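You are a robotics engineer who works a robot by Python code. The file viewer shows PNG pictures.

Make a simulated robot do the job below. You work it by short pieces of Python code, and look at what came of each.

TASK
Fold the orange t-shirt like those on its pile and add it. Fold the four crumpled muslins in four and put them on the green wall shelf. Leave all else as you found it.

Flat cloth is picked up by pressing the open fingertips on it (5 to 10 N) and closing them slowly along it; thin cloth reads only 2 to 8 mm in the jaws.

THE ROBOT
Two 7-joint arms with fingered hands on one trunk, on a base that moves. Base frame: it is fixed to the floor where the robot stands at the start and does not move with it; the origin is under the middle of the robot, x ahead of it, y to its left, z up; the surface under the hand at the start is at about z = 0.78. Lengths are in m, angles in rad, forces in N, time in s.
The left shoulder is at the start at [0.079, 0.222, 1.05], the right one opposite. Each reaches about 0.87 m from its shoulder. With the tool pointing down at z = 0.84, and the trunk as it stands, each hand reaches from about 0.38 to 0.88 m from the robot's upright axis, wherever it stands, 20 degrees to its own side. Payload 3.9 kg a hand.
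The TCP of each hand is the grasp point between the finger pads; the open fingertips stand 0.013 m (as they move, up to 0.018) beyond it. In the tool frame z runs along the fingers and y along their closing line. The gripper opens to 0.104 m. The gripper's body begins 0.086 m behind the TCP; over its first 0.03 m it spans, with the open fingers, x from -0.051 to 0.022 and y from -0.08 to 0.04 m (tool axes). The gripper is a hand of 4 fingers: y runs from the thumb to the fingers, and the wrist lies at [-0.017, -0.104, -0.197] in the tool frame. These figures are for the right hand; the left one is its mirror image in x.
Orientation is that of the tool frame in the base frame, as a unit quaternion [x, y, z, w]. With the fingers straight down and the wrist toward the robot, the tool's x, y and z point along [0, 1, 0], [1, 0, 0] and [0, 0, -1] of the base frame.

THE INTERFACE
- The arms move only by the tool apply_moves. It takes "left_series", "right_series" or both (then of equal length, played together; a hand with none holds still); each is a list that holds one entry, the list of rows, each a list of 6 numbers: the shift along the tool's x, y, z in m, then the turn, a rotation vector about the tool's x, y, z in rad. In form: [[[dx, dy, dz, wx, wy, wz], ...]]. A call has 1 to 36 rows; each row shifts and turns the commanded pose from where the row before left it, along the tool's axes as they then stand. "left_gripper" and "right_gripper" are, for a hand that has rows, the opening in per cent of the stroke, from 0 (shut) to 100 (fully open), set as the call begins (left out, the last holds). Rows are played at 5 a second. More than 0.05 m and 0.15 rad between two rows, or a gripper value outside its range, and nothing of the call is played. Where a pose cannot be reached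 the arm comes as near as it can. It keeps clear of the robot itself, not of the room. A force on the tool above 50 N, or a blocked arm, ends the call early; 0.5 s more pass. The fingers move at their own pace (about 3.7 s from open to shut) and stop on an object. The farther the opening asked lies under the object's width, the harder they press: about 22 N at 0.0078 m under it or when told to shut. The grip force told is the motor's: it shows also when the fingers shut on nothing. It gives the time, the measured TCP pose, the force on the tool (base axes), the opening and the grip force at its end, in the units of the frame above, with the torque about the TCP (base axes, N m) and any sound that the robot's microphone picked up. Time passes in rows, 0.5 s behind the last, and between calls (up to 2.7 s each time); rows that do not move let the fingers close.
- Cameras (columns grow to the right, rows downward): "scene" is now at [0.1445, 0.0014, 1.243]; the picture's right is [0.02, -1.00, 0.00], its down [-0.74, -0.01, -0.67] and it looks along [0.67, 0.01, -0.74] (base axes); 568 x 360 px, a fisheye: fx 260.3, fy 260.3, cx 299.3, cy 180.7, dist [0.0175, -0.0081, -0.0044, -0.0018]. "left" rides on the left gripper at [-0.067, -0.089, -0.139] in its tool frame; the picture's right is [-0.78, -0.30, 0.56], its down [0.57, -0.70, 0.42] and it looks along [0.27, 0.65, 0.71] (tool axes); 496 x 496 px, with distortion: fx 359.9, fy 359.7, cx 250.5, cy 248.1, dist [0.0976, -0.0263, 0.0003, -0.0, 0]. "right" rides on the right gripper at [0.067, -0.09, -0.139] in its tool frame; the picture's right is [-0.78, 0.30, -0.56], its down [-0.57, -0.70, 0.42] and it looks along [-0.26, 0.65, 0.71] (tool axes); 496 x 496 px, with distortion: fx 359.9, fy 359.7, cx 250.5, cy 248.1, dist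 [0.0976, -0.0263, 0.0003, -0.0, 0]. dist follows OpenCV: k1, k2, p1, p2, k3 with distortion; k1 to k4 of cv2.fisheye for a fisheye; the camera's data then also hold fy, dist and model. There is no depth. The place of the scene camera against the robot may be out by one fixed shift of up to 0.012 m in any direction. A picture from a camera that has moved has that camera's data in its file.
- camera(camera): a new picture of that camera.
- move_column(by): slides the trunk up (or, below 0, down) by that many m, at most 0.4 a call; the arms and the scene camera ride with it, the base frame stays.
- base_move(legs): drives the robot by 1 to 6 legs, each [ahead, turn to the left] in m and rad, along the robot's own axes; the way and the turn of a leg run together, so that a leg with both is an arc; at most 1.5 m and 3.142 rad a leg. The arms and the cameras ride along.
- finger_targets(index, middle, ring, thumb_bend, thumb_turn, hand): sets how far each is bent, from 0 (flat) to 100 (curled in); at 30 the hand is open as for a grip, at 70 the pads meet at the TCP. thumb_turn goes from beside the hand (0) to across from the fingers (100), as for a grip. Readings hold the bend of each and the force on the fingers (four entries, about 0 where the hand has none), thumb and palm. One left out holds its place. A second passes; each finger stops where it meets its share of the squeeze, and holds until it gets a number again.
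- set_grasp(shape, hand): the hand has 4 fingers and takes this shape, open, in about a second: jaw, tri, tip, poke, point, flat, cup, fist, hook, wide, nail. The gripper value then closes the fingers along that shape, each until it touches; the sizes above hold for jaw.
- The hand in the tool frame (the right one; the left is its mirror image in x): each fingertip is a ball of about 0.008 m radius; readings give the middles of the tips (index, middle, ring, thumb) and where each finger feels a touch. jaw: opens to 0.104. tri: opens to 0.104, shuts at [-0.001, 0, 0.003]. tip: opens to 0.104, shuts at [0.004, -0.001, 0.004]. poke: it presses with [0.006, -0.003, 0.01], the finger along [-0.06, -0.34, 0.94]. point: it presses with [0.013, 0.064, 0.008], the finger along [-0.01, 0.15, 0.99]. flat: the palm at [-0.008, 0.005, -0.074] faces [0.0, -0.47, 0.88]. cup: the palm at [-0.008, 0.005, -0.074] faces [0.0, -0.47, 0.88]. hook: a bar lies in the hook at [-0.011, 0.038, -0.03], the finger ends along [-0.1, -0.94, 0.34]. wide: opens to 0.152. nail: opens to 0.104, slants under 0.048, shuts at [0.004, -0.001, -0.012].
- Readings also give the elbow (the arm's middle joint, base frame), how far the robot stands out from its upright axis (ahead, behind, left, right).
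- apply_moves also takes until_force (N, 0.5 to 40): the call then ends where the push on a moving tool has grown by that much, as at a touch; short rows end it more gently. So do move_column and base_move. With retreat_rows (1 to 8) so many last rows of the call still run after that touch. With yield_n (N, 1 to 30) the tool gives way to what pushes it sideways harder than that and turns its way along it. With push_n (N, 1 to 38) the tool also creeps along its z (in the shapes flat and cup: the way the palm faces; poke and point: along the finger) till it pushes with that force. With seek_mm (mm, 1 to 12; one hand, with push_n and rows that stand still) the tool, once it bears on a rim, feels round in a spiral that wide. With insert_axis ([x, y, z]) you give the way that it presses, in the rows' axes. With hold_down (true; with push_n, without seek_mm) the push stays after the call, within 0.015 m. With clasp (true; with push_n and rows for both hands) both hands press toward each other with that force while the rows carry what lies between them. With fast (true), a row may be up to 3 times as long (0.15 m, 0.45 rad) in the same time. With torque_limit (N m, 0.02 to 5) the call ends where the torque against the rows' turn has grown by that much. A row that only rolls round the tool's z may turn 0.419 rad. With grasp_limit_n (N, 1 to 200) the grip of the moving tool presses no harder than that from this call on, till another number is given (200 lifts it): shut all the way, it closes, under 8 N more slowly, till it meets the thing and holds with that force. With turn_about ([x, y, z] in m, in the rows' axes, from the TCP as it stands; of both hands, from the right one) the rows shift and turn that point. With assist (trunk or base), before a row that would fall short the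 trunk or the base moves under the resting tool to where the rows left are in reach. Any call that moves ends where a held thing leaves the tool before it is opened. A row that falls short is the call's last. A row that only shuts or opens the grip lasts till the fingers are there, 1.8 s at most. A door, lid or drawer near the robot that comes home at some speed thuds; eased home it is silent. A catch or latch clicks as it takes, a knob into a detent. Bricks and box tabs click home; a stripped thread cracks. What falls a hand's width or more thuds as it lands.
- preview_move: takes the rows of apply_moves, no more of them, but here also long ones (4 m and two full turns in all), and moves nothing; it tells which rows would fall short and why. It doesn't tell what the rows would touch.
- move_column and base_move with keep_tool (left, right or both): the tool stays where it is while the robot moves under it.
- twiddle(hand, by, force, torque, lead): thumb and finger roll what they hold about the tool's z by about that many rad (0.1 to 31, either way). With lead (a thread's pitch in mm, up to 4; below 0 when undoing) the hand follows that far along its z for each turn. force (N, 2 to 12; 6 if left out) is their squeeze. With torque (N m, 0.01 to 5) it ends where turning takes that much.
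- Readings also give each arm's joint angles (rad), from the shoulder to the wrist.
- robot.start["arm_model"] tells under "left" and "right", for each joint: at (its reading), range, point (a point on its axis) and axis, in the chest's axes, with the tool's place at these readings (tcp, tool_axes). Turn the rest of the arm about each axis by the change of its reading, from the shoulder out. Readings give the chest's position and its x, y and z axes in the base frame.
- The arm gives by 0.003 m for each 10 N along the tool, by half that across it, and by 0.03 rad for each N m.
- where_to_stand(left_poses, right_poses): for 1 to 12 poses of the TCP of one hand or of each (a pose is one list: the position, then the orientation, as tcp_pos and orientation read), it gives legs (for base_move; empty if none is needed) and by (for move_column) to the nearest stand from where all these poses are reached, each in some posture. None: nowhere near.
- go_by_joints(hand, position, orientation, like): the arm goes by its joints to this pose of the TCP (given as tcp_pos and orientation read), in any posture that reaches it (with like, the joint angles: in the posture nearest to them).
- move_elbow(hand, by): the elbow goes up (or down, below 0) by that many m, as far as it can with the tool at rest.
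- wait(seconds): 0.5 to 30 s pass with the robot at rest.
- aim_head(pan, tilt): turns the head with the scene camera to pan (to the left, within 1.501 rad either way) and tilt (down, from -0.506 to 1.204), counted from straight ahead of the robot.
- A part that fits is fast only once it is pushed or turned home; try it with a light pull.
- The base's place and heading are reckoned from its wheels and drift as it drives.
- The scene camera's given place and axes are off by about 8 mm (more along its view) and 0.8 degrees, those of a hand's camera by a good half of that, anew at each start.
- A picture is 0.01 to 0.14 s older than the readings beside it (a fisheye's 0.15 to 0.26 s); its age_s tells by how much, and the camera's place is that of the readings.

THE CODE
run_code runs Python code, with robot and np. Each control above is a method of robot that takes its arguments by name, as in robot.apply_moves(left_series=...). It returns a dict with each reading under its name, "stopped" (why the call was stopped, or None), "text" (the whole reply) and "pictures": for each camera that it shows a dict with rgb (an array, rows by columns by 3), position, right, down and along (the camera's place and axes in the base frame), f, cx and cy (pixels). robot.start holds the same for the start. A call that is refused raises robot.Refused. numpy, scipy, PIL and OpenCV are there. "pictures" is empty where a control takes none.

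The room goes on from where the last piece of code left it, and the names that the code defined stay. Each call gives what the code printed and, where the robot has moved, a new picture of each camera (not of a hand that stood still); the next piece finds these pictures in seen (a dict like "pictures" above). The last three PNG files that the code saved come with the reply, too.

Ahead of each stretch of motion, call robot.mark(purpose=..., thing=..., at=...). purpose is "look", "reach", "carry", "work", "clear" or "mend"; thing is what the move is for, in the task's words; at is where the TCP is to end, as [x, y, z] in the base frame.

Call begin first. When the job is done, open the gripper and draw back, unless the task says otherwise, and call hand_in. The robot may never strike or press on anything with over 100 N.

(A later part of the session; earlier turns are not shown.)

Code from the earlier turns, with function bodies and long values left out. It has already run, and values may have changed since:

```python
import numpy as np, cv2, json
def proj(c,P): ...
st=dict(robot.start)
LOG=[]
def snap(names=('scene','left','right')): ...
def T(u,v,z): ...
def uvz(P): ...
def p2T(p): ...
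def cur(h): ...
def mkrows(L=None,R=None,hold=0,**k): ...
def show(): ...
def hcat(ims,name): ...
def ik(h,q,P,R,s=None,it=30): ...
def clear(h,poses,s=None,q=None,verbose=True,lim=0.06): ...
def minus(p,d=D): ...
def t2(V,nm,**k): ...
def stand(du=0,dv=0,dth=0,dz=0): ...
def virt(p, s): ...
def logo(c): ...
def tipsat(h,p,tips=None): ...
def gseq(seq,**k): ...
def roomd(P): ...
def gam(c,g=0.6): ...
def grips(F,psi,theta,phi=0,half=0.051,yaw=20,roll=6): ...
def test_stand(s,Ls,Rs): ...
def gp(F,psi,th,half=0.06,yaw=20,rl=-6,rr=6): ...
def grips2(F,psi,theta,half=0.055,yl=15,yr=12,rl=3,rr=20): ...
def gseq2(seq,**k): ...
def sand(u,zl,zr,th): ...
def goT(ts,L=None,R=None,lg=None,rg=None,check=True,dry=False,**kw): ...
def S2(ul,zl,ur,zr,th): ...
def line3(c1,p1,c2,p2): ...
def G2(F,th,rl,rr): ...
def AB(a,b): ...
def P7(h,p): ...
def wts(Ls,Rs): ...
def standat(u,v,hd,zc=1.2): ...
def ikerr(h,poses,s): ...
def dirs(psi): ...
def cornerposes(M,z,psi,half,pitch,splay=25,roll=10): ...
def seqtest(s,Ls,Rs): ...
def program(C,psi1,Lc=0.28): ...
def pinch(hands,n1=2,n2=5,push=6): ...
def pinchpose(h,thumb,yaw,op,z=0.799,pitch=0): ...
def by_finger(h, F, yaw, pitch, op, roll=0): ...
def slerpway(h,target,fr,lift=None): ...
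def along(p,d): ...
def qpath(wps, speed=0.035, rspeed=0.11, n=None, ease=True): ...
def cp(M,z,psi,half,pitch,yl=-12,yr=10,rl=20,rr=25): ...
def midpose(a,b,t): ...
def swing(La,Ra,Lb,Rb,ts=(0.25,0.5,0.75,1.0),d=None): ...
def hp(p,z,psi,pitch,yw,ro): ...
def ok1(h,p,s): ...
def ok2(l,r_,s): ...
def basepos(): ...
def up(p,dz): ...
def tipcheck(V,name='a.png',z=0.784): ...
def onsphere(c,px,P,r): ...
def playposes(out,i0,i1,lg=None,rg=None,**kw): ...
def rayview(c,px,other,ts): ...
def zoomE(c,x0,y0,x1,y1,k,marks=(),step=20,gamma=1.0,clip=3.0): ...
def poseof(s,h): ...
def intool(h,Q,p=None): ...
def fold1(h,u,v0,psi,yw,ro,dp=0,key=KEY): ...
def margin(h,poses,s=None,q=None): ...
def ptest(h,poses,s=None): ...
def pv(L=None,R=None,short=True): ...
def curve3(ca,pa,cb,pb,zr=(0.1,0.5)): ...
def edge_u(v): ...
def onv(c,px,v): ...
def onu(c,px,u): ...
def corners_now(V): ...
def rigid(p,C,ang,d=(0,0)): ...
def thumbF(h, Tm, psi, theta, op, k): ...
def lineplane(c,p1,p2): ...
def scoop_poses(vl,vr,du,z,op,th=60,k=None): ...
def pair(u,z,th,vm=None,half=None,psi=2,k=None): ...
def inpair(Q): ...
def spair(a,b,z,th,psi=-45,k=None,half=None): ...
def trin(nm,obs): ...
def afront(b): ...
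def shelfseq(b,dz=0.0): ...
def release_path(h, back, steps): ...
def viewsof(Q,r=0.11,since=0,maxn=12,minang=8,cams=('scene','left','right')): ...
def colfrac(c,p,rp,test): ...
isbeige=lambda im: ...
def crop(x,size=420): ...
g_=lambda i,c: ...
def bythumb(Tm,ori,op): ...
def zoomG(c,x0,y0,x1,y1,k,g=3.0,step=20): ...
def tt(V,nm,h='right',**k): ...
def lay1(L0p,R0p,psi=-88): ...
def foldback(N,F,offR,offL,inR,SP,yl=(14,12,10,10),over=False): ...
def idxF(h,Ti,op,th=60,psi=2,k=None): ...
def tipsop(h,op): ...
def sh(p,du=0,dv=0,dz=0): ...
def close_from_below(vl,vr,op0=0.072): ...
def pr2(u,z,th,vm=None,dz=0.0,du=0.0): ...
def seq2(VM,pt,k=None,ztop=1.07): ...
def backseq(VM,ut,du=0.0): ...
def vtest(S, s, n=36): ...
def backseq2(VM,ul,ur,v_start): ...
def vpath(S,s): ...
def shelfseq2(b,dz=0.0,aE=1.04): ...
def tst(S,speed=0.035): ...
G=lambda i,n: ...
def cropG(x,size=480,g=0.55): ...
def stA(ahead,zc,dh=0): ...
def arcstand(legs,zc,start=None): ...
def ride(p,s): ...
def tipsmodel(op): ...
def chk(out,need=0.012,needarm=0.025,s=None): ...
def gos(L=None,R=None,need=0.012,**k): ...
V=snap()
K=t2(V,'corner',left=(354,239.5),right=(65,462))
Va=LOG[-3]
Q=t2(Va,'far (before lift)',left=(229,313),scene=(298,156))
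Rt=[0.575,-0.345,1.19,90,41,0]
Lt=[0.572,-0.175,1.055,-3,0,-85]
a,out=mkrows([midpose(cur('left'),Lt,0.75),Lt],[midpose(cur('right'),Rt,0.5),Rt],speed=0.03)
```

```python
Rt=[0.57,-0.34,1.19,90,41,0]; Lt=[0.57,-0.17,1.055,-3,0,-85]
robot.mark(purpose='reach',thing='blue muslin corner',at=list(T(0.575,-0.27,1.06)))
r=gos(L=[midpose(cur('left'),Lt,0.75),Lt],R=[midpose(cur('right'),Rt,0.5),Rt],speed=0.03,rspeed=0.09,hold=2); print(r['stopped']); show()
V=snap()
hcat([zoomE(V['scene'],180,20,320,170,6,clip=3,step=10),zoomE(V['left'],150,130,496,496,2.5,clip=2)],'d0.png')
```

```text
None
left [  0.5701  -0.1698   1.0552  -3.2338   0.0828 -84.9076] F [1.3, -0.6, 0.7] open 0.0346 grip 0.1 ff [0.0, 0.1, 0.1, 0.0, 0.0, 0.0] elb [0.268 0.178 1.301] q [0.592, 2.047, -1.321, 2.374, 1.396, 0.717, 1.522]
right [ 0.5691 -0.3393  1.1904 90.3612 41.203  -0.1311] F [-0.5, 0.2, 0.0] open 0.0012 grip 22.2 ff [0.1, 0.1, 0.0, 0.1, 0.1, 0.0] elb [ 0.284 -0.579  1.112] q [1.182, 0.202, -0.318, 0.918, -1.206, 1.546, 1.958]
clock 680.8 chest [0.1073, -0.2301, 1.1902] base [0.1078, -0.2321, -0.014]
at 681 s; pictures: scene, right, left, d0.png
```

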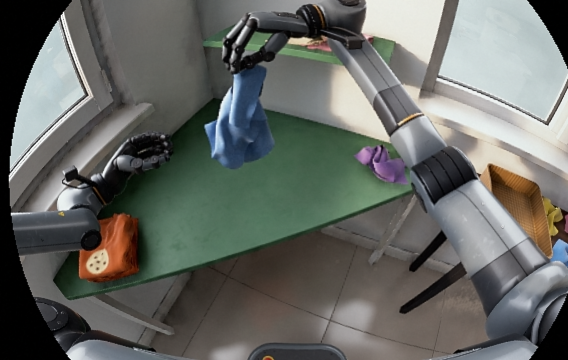

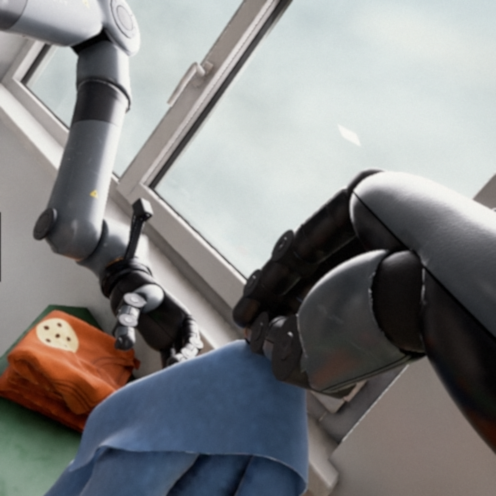

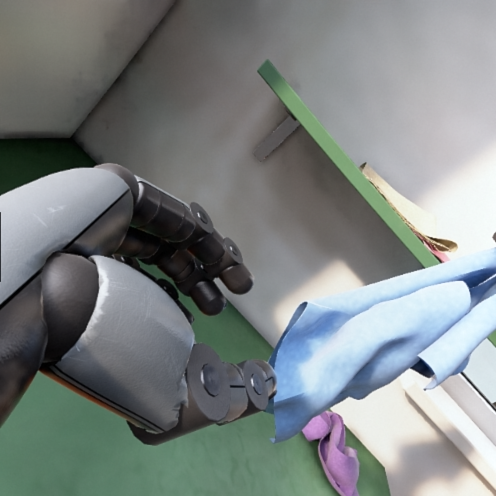

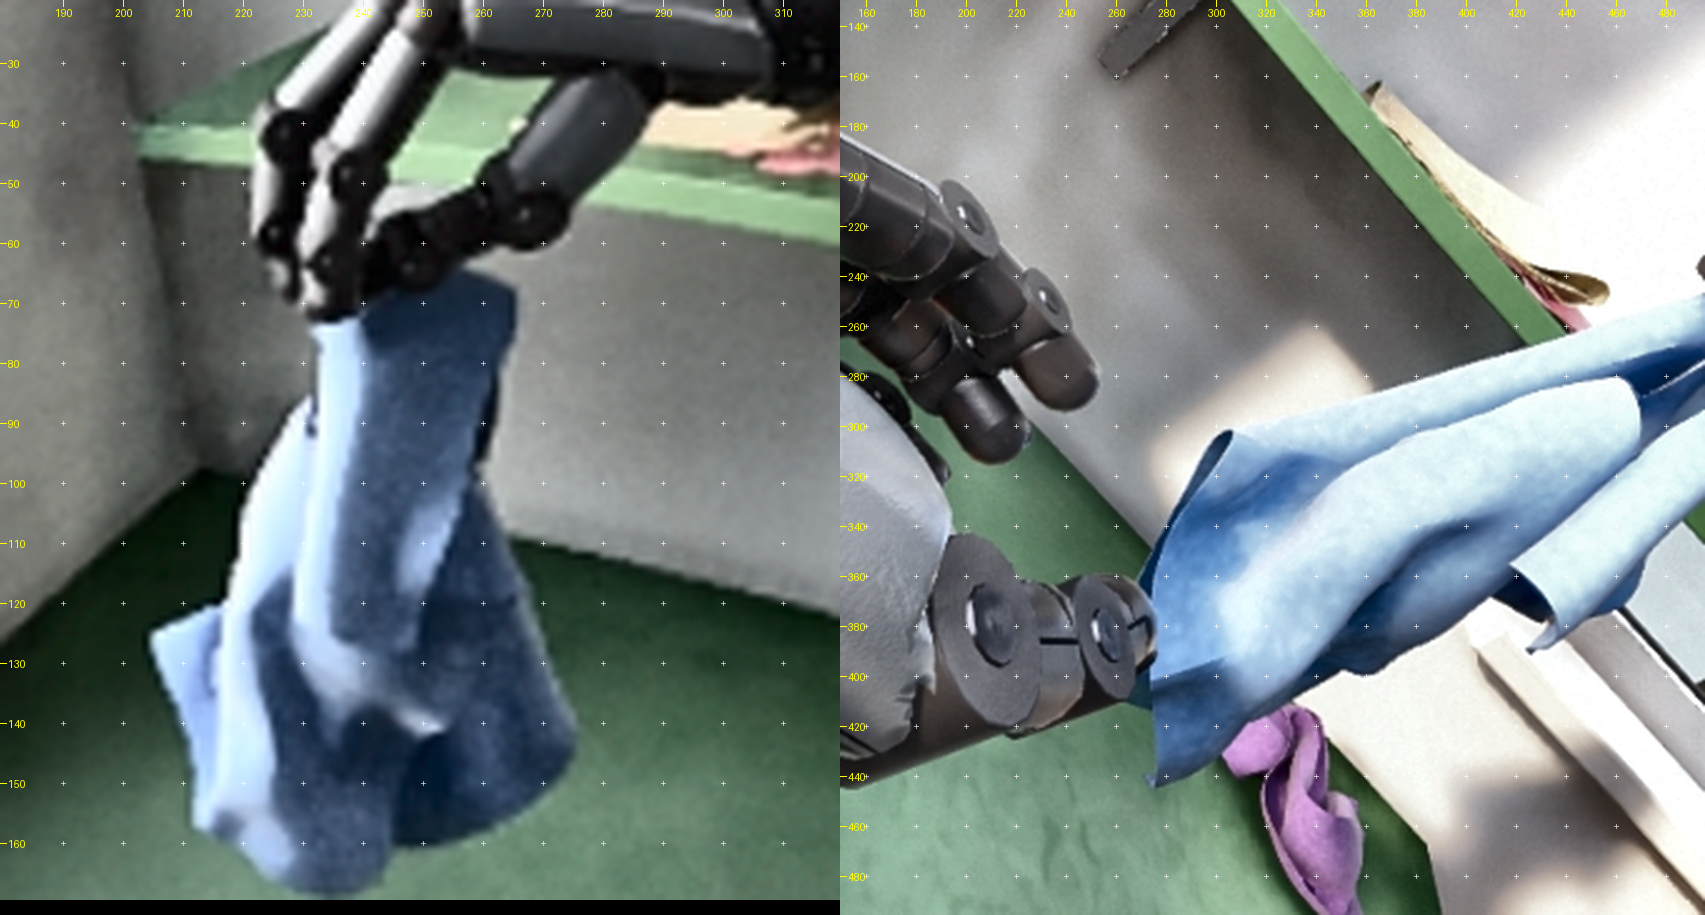

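```python
V=snap()
hcat([zoomE(V['left'],240,280,400,470,5,clip=3),zoomE(V['scene'],195,110,285,175,10,clip=3,step=10)],'d1.png')
t2(V,'pleat',left=(304,302),scene=(204.5,125))
for sp in [(212,157),(222,165),(232,168),(242,165)]:
    t2(V,'low %s'%(sp,),left=(275,443),scene=sp)
t2(V,'K',left=(424,390),scene=(248,128))
```

```text
pleat [ 0.61   -0.2617  1.0613] [[np.float64(0.9), np.float64(-2.2)], [np.float64(0.2), np.float64(0.8)]]
low (212, 157) [ 0.5466 -0.2582  1.0109] [[np.float64(8.9), np.float64(-20.8)], [np.float64(-0.4), np.float64(6.4)]]
low (222, 165) [ 0.5459 -0.2761  0.9924] [[np.float64(3.1), np.float64(-7.9)], [np.float64(-0.1), np.float64(2.5)]]
low (232, 168) [ 0.5484 -0.2958  0.9774] [[np.float64(1.2), np.float64(-3.4)], [np.float64(-0.0), np.float64(1.1)]]
low (242, 165) [ 0.5552 -0.3178  0.9666] [[np.float64(3.1), np.float64(-7.8)], [np.float64(-0.1), np.float64(2.7)]]
K [ 0.5389 -0.3435  1.082 ] [[np.float64(0.1), np.float64(-0.4)], [np.float64(0.0), np.float64(0.1)]]
at 683 s; pictures: d1.png
```

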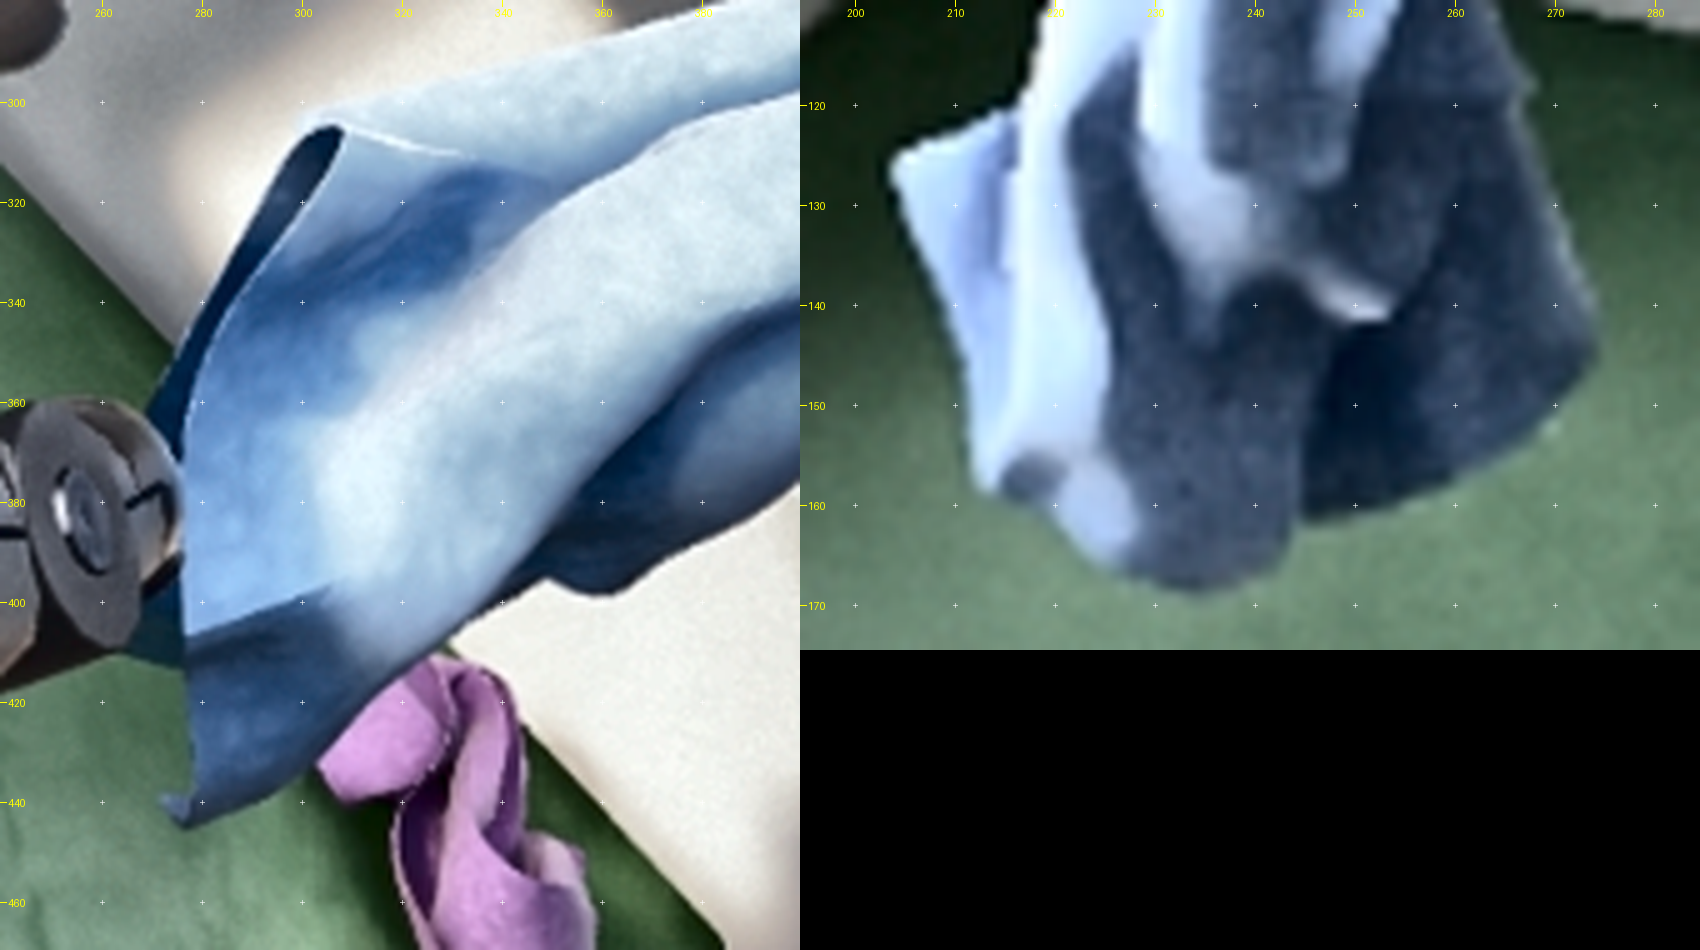

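```python
V1=V
Lt=[0.55,-0.225,0.972,4,0,-85]
r=gos(L=[[0.558,-0.185,1.0,0,0,-85],Lt],speed=0.03); print(r['stopped']); show()
V=snap()
hcat([zoomE(V['left'],200,160,420,400,4,clip=3),zoomE(V['scene'],175,110,285,195,9,clip=3,step=10)],'d2.png')
```

```text
None
left [  0.5498  -0.2252   0.9724   3.9508   0.0217 -84.7809] F [1.1, -0.3, 0.7] open 0.0346 grip 0.0 ff [0.1, 0.0, 0.0, 0.0, 0.0, 0.0] elb [0.315 0.176 1.23 ] q [0.569, 1.754, -1.349, 2.402, 1.848, 0.754, 0.925]
right [ 0.5692 -0.3398  1.1903 90.2825 41.1829  0.0189] F [-0.3, -0.2, -0.1] open 0.0012 grip 22.4 ff [0.1, 0.0, 0.0, 0.0, 0.0, 0.0] elb [ 0.284 -0.58   1.112] q [1.18, 0.202, -0.318, 0.918, -1.208, 1.546, 1.958]
clock 684.8 chest [0.1073, -0.2302, 1.1902] base [0.1078, -0.2321, -0.014]
at 685 s; pictures: scene, left, d2.png
```

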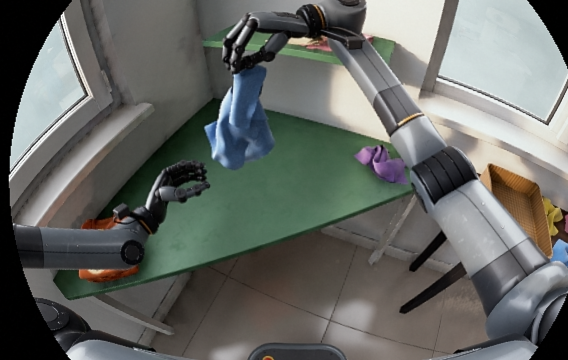

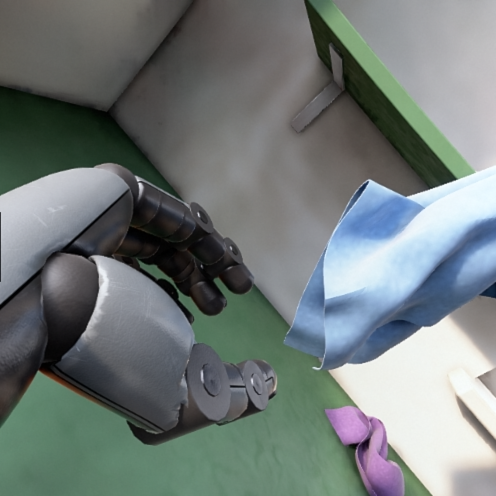

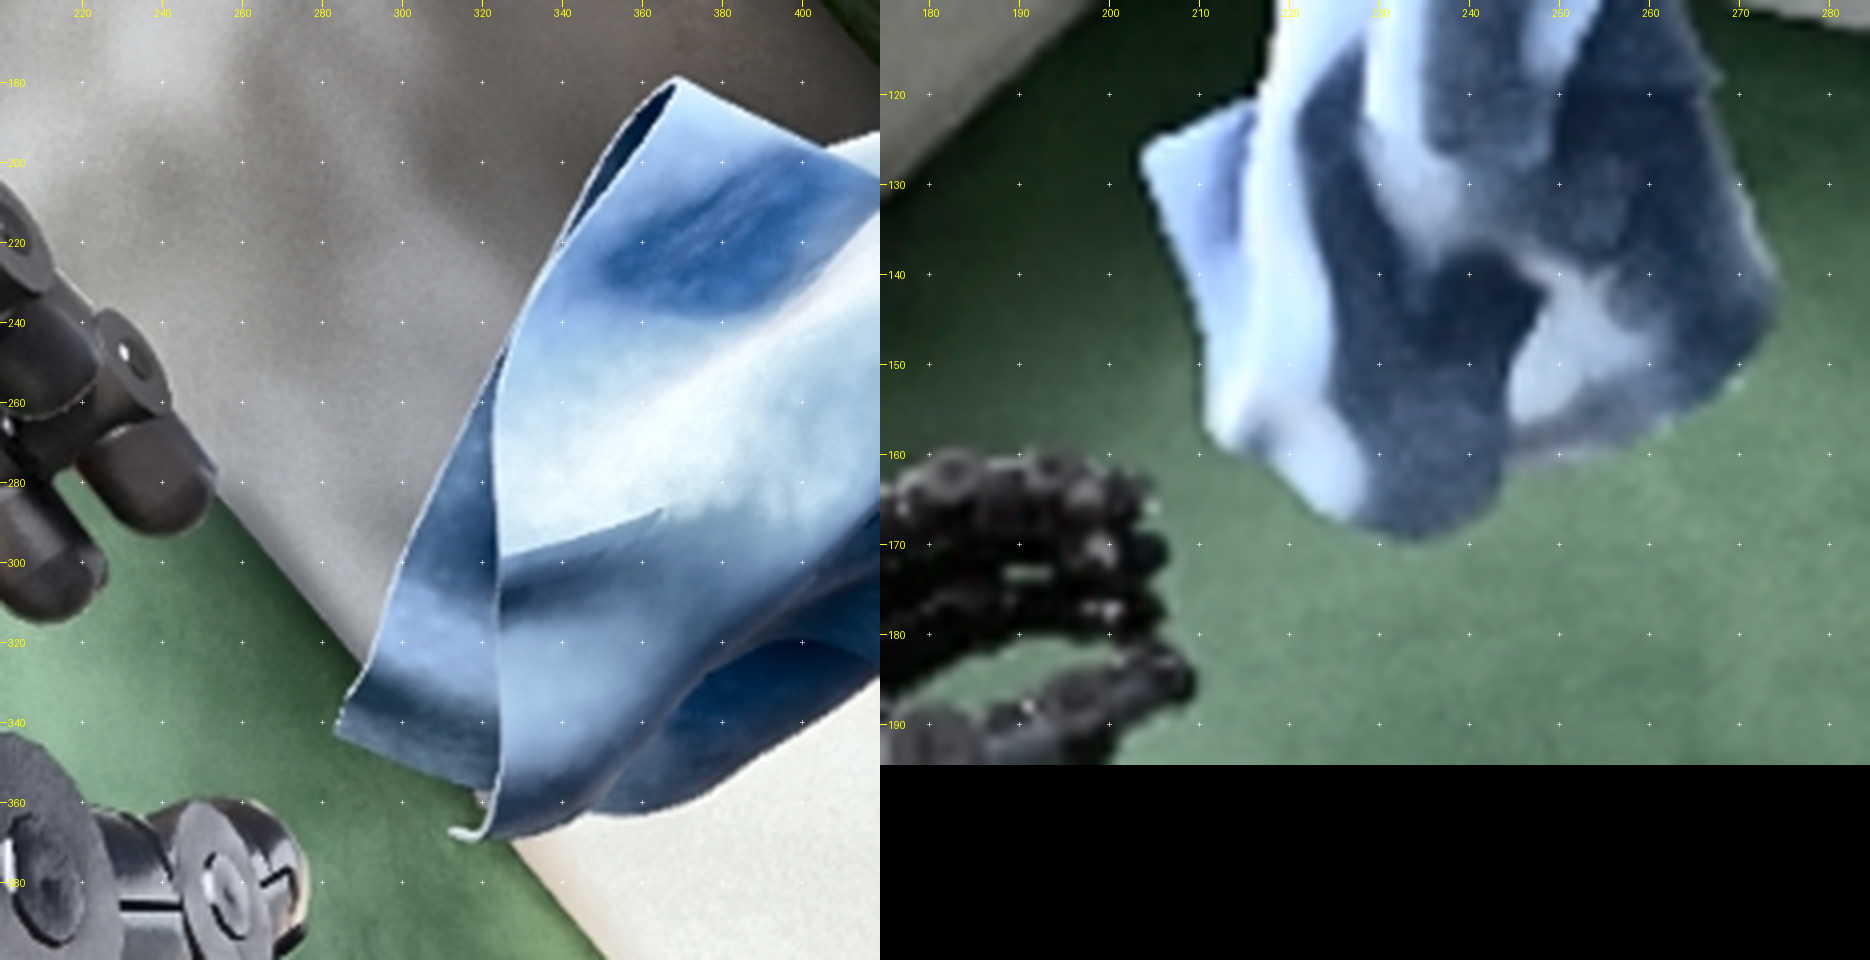

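```python
N=trin('near tip',[(V['left'],(311.5,367)),(V1['left'],(271.5,439))])
trin('near bend',[(V['left'],(320,369)),(V1['left'],(277,445))])
trin('shadow edge',[(V['left'],(324.5,299)),(V1['left'],(276.5,407))])
trin('pleat',[(V['left'],(368.5,179)),(V1['left'],(306,304.5))])
o=curve3(V['left'],[(324.5,345),(324.5,325),(324,300),(323,275),(324,255),(335,228)],V1['left'],[(277,445),(278.5,435),(277,410),(276,385),(277,360),(284,340),(300,320),(307,306)],zr=(0.15,0.4))
for q,d in o: print('hem1',np.round(q,3),round(d,1))
o=curve3(V['left'],[(283,343),(292,325),(302,295),(315,268),(326,246)],V1['left'],[(240,420),(255,385),(268,362),(278,345),(290,322),(299,308)],zr=(0.15,0.4))
for q,d in o: print('far hem',np.round(q,3),round(d,1))
o=curve3(V1['left'],[(266,408),(276,412.5)],V['left'],[(283,343),(300,350),(322,358),(346,363),(365,363)],zr=(0.15,0.45))
for q,d in o: print('far bottom hem',np.round(q,3),round(d,1))
o=curve3(V['scene'],[(212,158),(222,165),(233,169.5),(242,165),(244,155)],V['left'],[(324,255),(324,300),(324.5,345),(320,369),(335,367),(346,360),(365,335),(385,315)],zr=(0.4,0.8))
for q,d in o: print('scene outline',np.round(q,3),round(d,1))
```

```text
near tip [ 0.553 -0.305  0.966] ab [0.607 0.175] [[1.5, -0.0], [-1.1, 0.0]]
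near bend [ 0.546 -0.298  0.974] ab [0.597 0.175] [[1.2, -0.1], [-0.9, 0.1]]
shadow edge [ 0.557 -0.258  1.009] ab [0.576 0.212] [[1.2, 0.0], [-0.9, -0.1]]
pleat [ 0.604 -0.256  1.063] ab [0.608 0.246] [[-0.2, -0.1], [0.1, 0.0]]
hem1 [ 0.554 -0.292  0.985] 0.0
hem1 [ 0.56  -0.283  0.993] 0.0
hem1 [ 0.57  -0.278  1.002] 0.0
hem1 [ 0.599 -0.297  1.003] 0.1
hem1 [ 0.587 -0.266  1.018] 2.0
hem1 [ 0.554 -0.214  1.04 ] 0.0
far hem [ 0.598 -0.338  0.935] 0.0
far hem [ 0.608 -0.34   0.948] 0.0
far hem [ 0.597 -0.299  0.982] 0.1
far hem [ 0.598 -0.284  1.004] 0.0
far hem [ 0.598 -0.273  1.02 ] 0.0
far bottom hem [ 0.587 -0.348  0.945] 0.1
far bottom hem [ 0.58  -0.35   0.953] 0.1
scene outline [ 0.564 -0.261  1.01 ] 0.1
scene outline [ 0.538 -0.278  1.007] 0.1
scene outline [ 0.543 -0.298  0.981] 0.1
scene outline [ 0.552 -0.319  0.978] 0.1
scene outline [ 0.562 -0.328  0.996] 0.2
at 685 s; pictures: none, as the robot has not moved
```

```python
g=[0.548,-0.299,0.980,4,0,-105]
print(np.round(tipsat('left',g),3))
S=[along(g,[0,0,-0.045]),g]
a,out=mkrows(S,None,speed=0.02); print([l[:220] for l in robot.preview_move(**a)['text'].split('\n') if 'fingertips' not in l]); print(clear('left',out['left'],lim=0.12))
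r=gos(L=S,speed=0.02,rspeed=0.08); print(r['stopped']); show()
V=snap()
hcat([zoomE(V['left'],180,220,380,420,4.5,clip=3),zoomE(V['scene'],185,110,285,195,9,clip=3,step=10)],'d3.png')
```

```text
[[ 0.573 -0.299  0.989]
 [ 0.573 -0.305  0.97 ]
 [ 0.573 -0.305  0.95 ]
 [ 0.523 -0.304  0.98 ]]
['every row is in reach']
left ikerr 0.000 {'table': (0.056, 'wrist', 4)}
(array([ 0.5447,  1.3752, -1.3353,  2.2446,  1.7474,  0.9777,  0.9887]), 0.056)
None
left [   0.5483   -0.2994    0.9803    4.4564   -0.2353 -105.0787] F [1.2, -0.5, 0.8] open 0.0346 grip 0.0 ff [0.0, 0.1, 0.0, 0.1, 0.0, 0.0] elb [0.359 0.142 1.136] q [0.559, 1.374, -1.349, 2.246, 1.759, 0.99, 0.983]
right [ 0.5692 -0.3398  1.1903 90.2825 41.1829  0.0189] F [-0.3, -0.2, 0.0] open 0.0012 grip 22.3 ff [0.0, 0.1, 0.1, 0.0, 0.0, 0.0] elb [ 0.284 -0.58   1.112] q [1.178, 0.202, -0.318, 0.92, -1.208, 1.546, 1.958]
clock 687.1 chest [0.1073, -0.2306, 1.1908] base [0.1078, -0.2321, -0.014]
at 687 s; pictures: scene, left, d3.png
```

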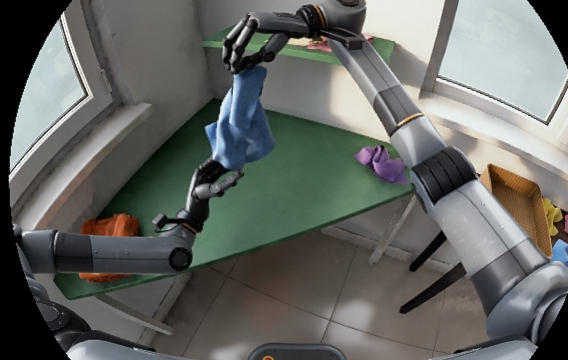

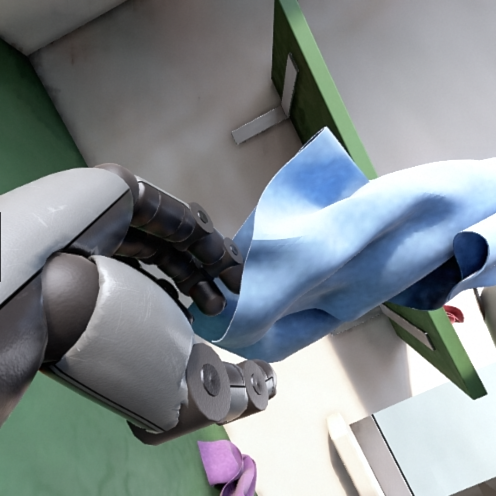

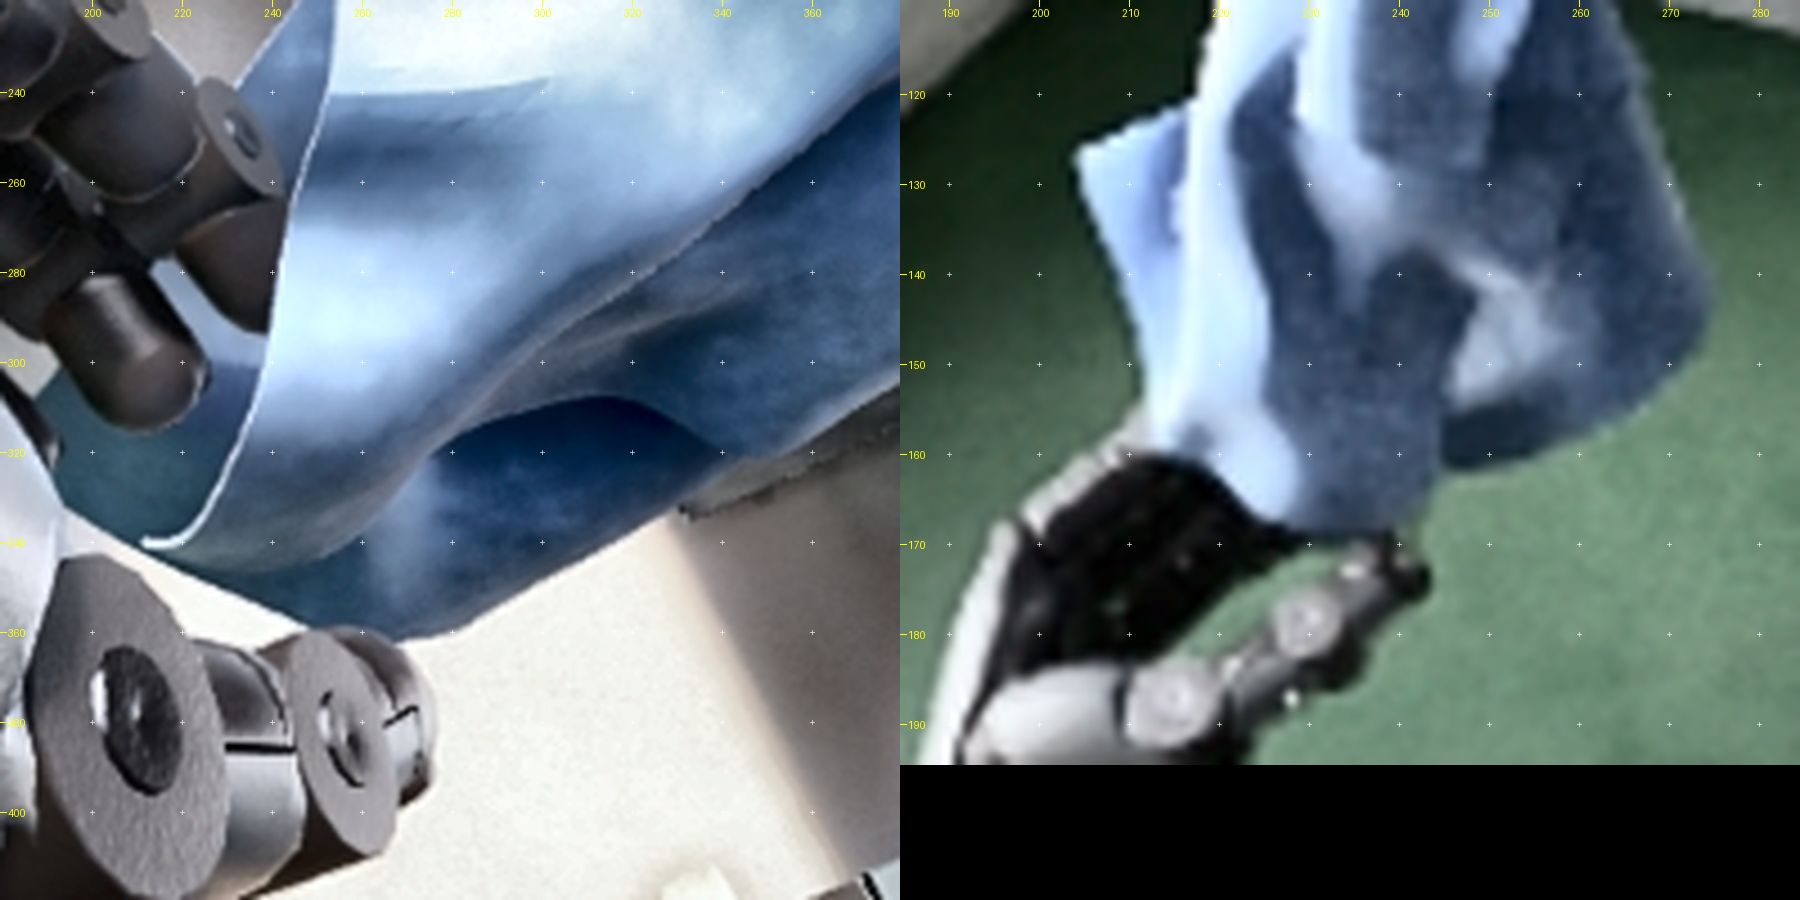

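```python
V2=LOG[-2]
N=trin('near tip',[(V['left'],(211,340)),(V2['left'],(311.5,367)),(V1['left'],(271.5,439))])
o=curve3(V['left'],[(222,338),(233,318),(239,298),(243,270)],V2['left'],[(311.5,367),(320,368),(324.5,350),(324.5,325),(324,300),(323,275)],zr=(0.1,0.3))
for q,d in o: print('hem1',np.round(q,3),round(d,1))
o=curve3(V['left'],[(232,346),(250,343),(265,333),(278,317),(310,307)],V2['left'],[(311.5,367),(320,370),(335,367),(346,360),(358,344),(372,328),(395,319),(420,323)],zr=(0.1,0.3))
for q,d in o: print('hem2',np.round(q,3),round(d,1))
print(np.round(proj(V['left'],T(*cur('left')[:3])),1))
```

```text
near tip [ 0.553 -0.306  0.966] ab [0.607 0.175] [[2.2, 0.6], [0.5, -0.0], [-1.8, -0.2]]
hem1 [ 0.547 -0.298  0.973] 0.0
hem1 [ 0.573 -0.322  0.974] 0.0
hem1 [ 0.521 -0.243  0.998] 0.0
hem1 [ 0.597 -0.316  0.99 ] 0.0
hem2 [ 0.551 -0.313  0.972] 0.0
hem2 [ 0.553 -0.322  0.98 ] 0.0
hem2 [ 0.562 -0.334  0.987] 0.0
hem2 [ 0.555 -0.314  1.   ] 0.1
hem2 [ 0.566 -0.336  1.017] 0.0
[236.9 331. ]
at 687 s; pictures: none, as the robot has not moved
```

```python
g=[0.548,-0.3065,0.9845,4,0,-105]
r=goT([0.6,2.0],L=[g,g],lg=0); print(r['stopped']); show()
V=snap()
hcat([zoomE(V['left'],180,220,380,420,4.5,clip=3),zoomE(V['scene'],185,110,285,195,9,clip=3,step=10)],'d3.png')
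```

```text
None
left [   0.5486   -0.306     0.9844    3.7457    0.2176 -105.3292] F [0.7, -1.8, 1.0] open 0.0 grip 21.7 ff [0.1, 0.1, 0.1, 0.1, 0.1, 0.0] elb [0.361 0.14  1.134] q [0.567, 1.363, -1.342, 2.244, 1.765, 0.977, 0.976]
right [ 0.5691 -0.3395  1.1903 90.2825 41.1829  0.0189] F [-0.3, -0.1, -0.1] open 0.0012 grip 22.0 ff [0.1, 0.0, 0.1, 0.0, 0.0, 0.0] elb [ 0.284 -0.58   1.112] q [1.178, 0.202, -0.318, 0.92, -1.208, 1.546, 1.958]
clock 689.7 chest [0.1072, -0.2304, 1.1908] base [0.1078, -0.2321, -0.013]
at 690 s; pictures: scene, left, d3.png
```

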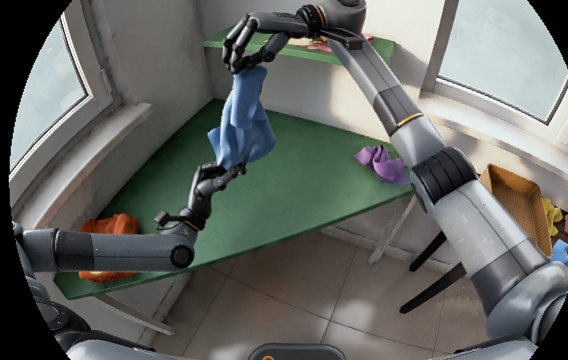

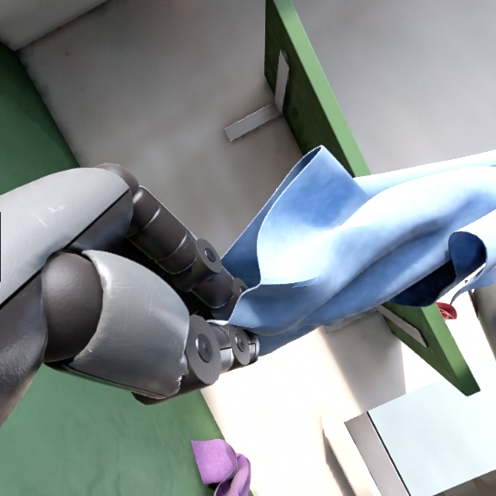

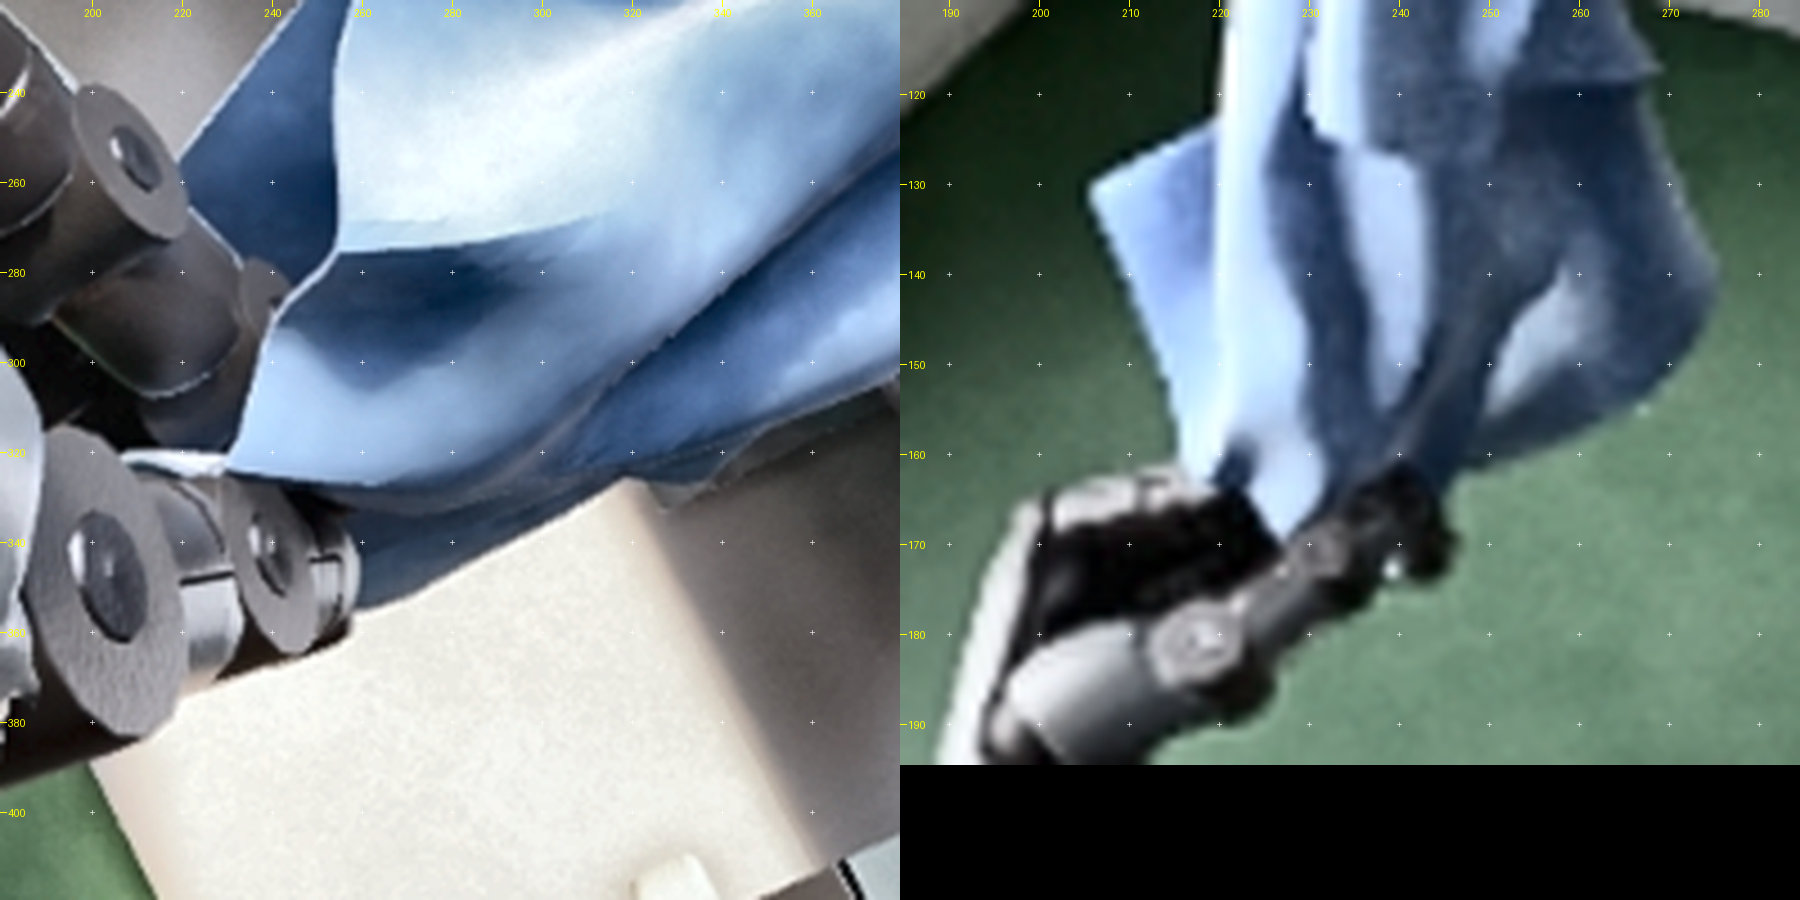

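```python
L1=[[0.555,-0.255,1.065,-20,15,-75],[0.575,-0.295,1.17,-60,35,-25]]
R1=[[0.545,-0.405,1.155,60,38,10],[0.53,-0.44,1.085,28,28,35]]
L2=[[0.59,-0.33,1.215,-78,39,-10],[0.60,-0.37,1.235,-92,41,0]]
R2=[[0.53,-0.49,1.02,10,14,65],[0.545,-0.54,0.98,0,0,95]]
a,out=mkrows(L1+L2,R1+R2,speed=0.035)
print([l[:260] for l in robot.preview_move(**a)['text'].split('\n') if 'fingertips' not in l],len(out['left']))
for h in out: q,_=clear(h,out[h],lim=0.1); print(np.round(q,2))
print(np.round(np.linalg.norm(out['left'][:,:3]-out['right'][:,:3],axis=1),3))
```

```text
['every row is in reach'] 27
left ikerr 0.000 {'table': (0.075, 'wrist', 0)}
[ 1.27  1.44 -1.15  1.68 -0.17  0.73  1.82]
right ikerr 0.000 {'shelf': (0.034, 'wrist', 5), 'bracket': (0.097, 'knuckle', 24), 'table': (0.082, 'wrist', 26)}
[ 0.43  0.44 -0.3   1.08 -0.88  1.15  2.99]
[0.205 0.197 0.189 0.184 0.182 0.179 0.176 0.171 0.166 0.161 0.157 0.155 0.156 0.161 0.169 0.18  0.195 0.214 0.232 0.249 0.263 0.275 0.286 0.296 0.305 0.309
 0.311]
at 692 s; pictures: scene
```

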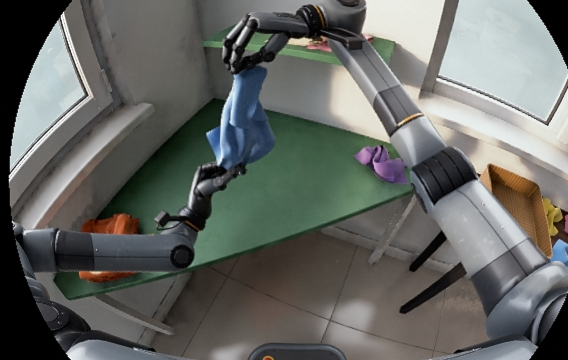

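```python
R1=[[0.53,-0.39,1.165,62,38,8],[0.515,-0.43,1.09,28,28,35]]
SP=0.268; R0p=np.array([0.432,-0.30]); f_,n_=dirs(-88); L0p=R0p+SP*n_
Rhang=hp(R0p,1.10,-88,35,15,55); Lhang=hp(L0p,1.10,-88,35,6,0)
Ll,Rl=lay1(L0p,R0p)
Lf,Rf,_,_=foldback((0.45,-0.31),(0.74,-0.30),0.017,0.023,0.008,SP)
for pin in ([0.555,-0.42,0.97,-10,0,95],[0.555,-0.42,0.97,-10,0,110],[0.555,-0.42,0.97,-30,0,95]):
    Rch=R1+R2+[pin,midpose(pin,Rhang,0.5),Rhang]+Rl+Rf
    Lch=L1+L2+[L2[-1],midpose(L2[-1],Lhang,0.5),Lhang]+Ll+Lf
    print(pin,pv(Lch,Rch,short=False))
    q=st['right_joint angles']
    for p in Rch[:8]:
        q,e=ik('right',q,*p2T(p),st,it=60); print('  ',np.round(q,2),round(e,3))
```

```text
[0.555, -0.42, 0.97, -10, 0, 95] ['every row is in reach']
   [ 0.85  0.43 -0.28  1.49 -1.38  1.27  2.4 ] 0.0
   [ 0.59  0.53 -0.27  1.64 -1.48  1.13  2.83] 0.0
   [ 0.47  0.47 -0.23  1.36 -1.28  1.17  2.93] 0.0
   [ 0.43  0.44 -0.3   1.08 -0.88  1.15  2.99] 0.0
   [ 0.26  0.32 -0.46  1.4  -0.96  0.69  2.99] 0.0
   [ 0.65  0.78 -1.29  2.26 -0.6  -1.14  2.57] 0.0
   [ 0.57 -0.09 -1.34  1.84 -1.26 -1.98  1.65] 0.0
   [ 0.5   0.04 -1.37  1.86 -1.25 -1.94  1.77] 0.0
[0.555, -0.42, 0.97, -10, 0, 110] ['every row is in reach']
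   [ 0.85  0.43 -0.28  1.49 -1.38  1.27  2.4 ] 0.0
   [ 0.59  0.53 -0.27  1.64 -1.48  1.13  2.83] 0.0
   [ 0.47  0.47 -0.23  1.36 -1.28  1.17  2.93] 0.0
   [ 0.43  0.44 -0.3   1.08 -0.88  1.15  2.99] 0.0
   [ 0.21  0.1  -0.34  1.27 -0.88  0.85  2.88] 0.0
   [ 0.38  0.66 -1.12  2.19 -0.78 -0.95  2.56] 0.0
   [ 0.58 -0.08 -1.34  1.84 -1.24 -1.99  1.66] 0.0
   [ 0.52  0.05 -1.38  1.86 -1.23 -1.96  1.78] 0.0
[0.555, -0.42, 0.97, -30, 0, 95] ['every row is in reach']
   [ 0.85  0.43 -0.28  1.49 -1.38  1.27  2.4 ] 0.0
   [ 0.59  0.53 -0.27  1.64 -1.48  1.13  2.83] 0.0
   [ 0.47  0.47 -0.23  1.36 -1.28  1.17  2.93] 0.0
   [ 0.43  0.44 -0.3   1.08 -0.88  1.15  2.99] 0.0
   [ 0.05  0.22 -0.46  1.61 -1.1   0.31  2.96] 0.0
   [ 0.36  0.49 -1.15  2.16 -0.84 -1.2   2.36] 0.0
   [ 0.59 -0.08 -1.34  1.84 -1.24 -2.    1.66] 0.0
   [ 0.52  0.05 -1.38  1.86 -1.23 -1.96  1.78] 0.0
at 692 s; pictures: scene
```

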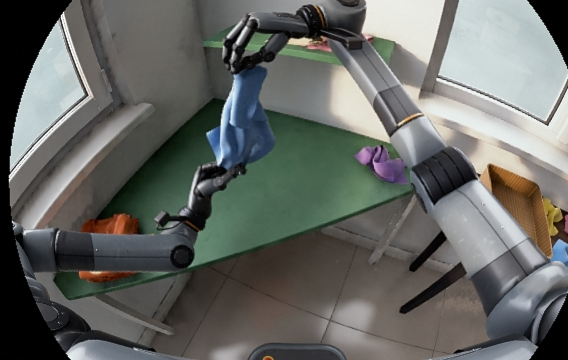

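```python
robot.mark(purpose='work',thing='blue muslin',at=list(T(0.60,-0.37,1.235)))
r=gos(L=L1,R=R1,speed=0.035,need=0.02); print(r['stopped']); show()
V=snap()
if not r['stopped'] and st['left_gripper_force']>10:
    r=gos(L=L2,R=R2,rg=33,speed=0.025,rspeed=0.1,hold=3); print(r['stopped']); show()
V=snap()
hcat([zoomE(V['scene'],200,20,400,220,4.5,clip=3,step=20),zoomE(V['right'],0,100,400,496,2.3,clip=2)],'d4.png')
```

```text
None
left [  0.5745  -0.2961   1.1698 -59.8161  34.7185 -25.4452] F [0.8, 0.0, 0.4] open 0.0 grip 22.1 ff [0.0, 0.0, 0.0, 0.1, 0.0, 0.1] elb [0.327 0.162 1.268] q [0.983, 1.791, -1.112, 2.042, 0.082, 0.517, 1.892]
right [ 0.5153 -0.431   1.0899 28.4396 28.2575 34.5114] F [-0.3, -0.2, 0.1] open 0.001 grip 22.3 ff [0.0, 0.0, 0.0, 0.0, 0.0, 0.0] elb [ 0.138 -0.672  1.004] q [0.592, 0.548, -0.279, 1.641, -1.461, 1.122, 2.82]
clock 695.6 chest [0.1073, -0.2306, 1.1909] base [0.1078, -0.2321, -0.014]
None
left [  0.6005  -0.3694   1.2356 -91.8329  40.9927   0.3507] F [0.9, 0.1, 0.2] open 0.0 grip 22.4 ff [0.1, 0.0, 0.0, 0.1, 0.1, 0.1] elb [0.406 0.098 1.246] q [1.248, 1.435, -1.115, 1.681, -0.202, 0.73, 1.845]
right [ 0.5443 -0.5387  0.9801 -0.4946 -0.2209 94.988 ] F [-0.1, 0.3, 0.4] open 0.0331 grip 0.0 ff [0.0, 0.0, 0.0, 0.0, 0.0, 0.0] elb [ 0.109 -0.632  0.959] q [0.419, 0.41, -0.257, 1.094, -0.935, 1.161, 3.016]
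clock 700.2 chest [0.1073, -0.2306, 1.1906] base [0.1078, -0.2321, -0.013]
at 700 s; pictures: scene, right, left, d4.png
```

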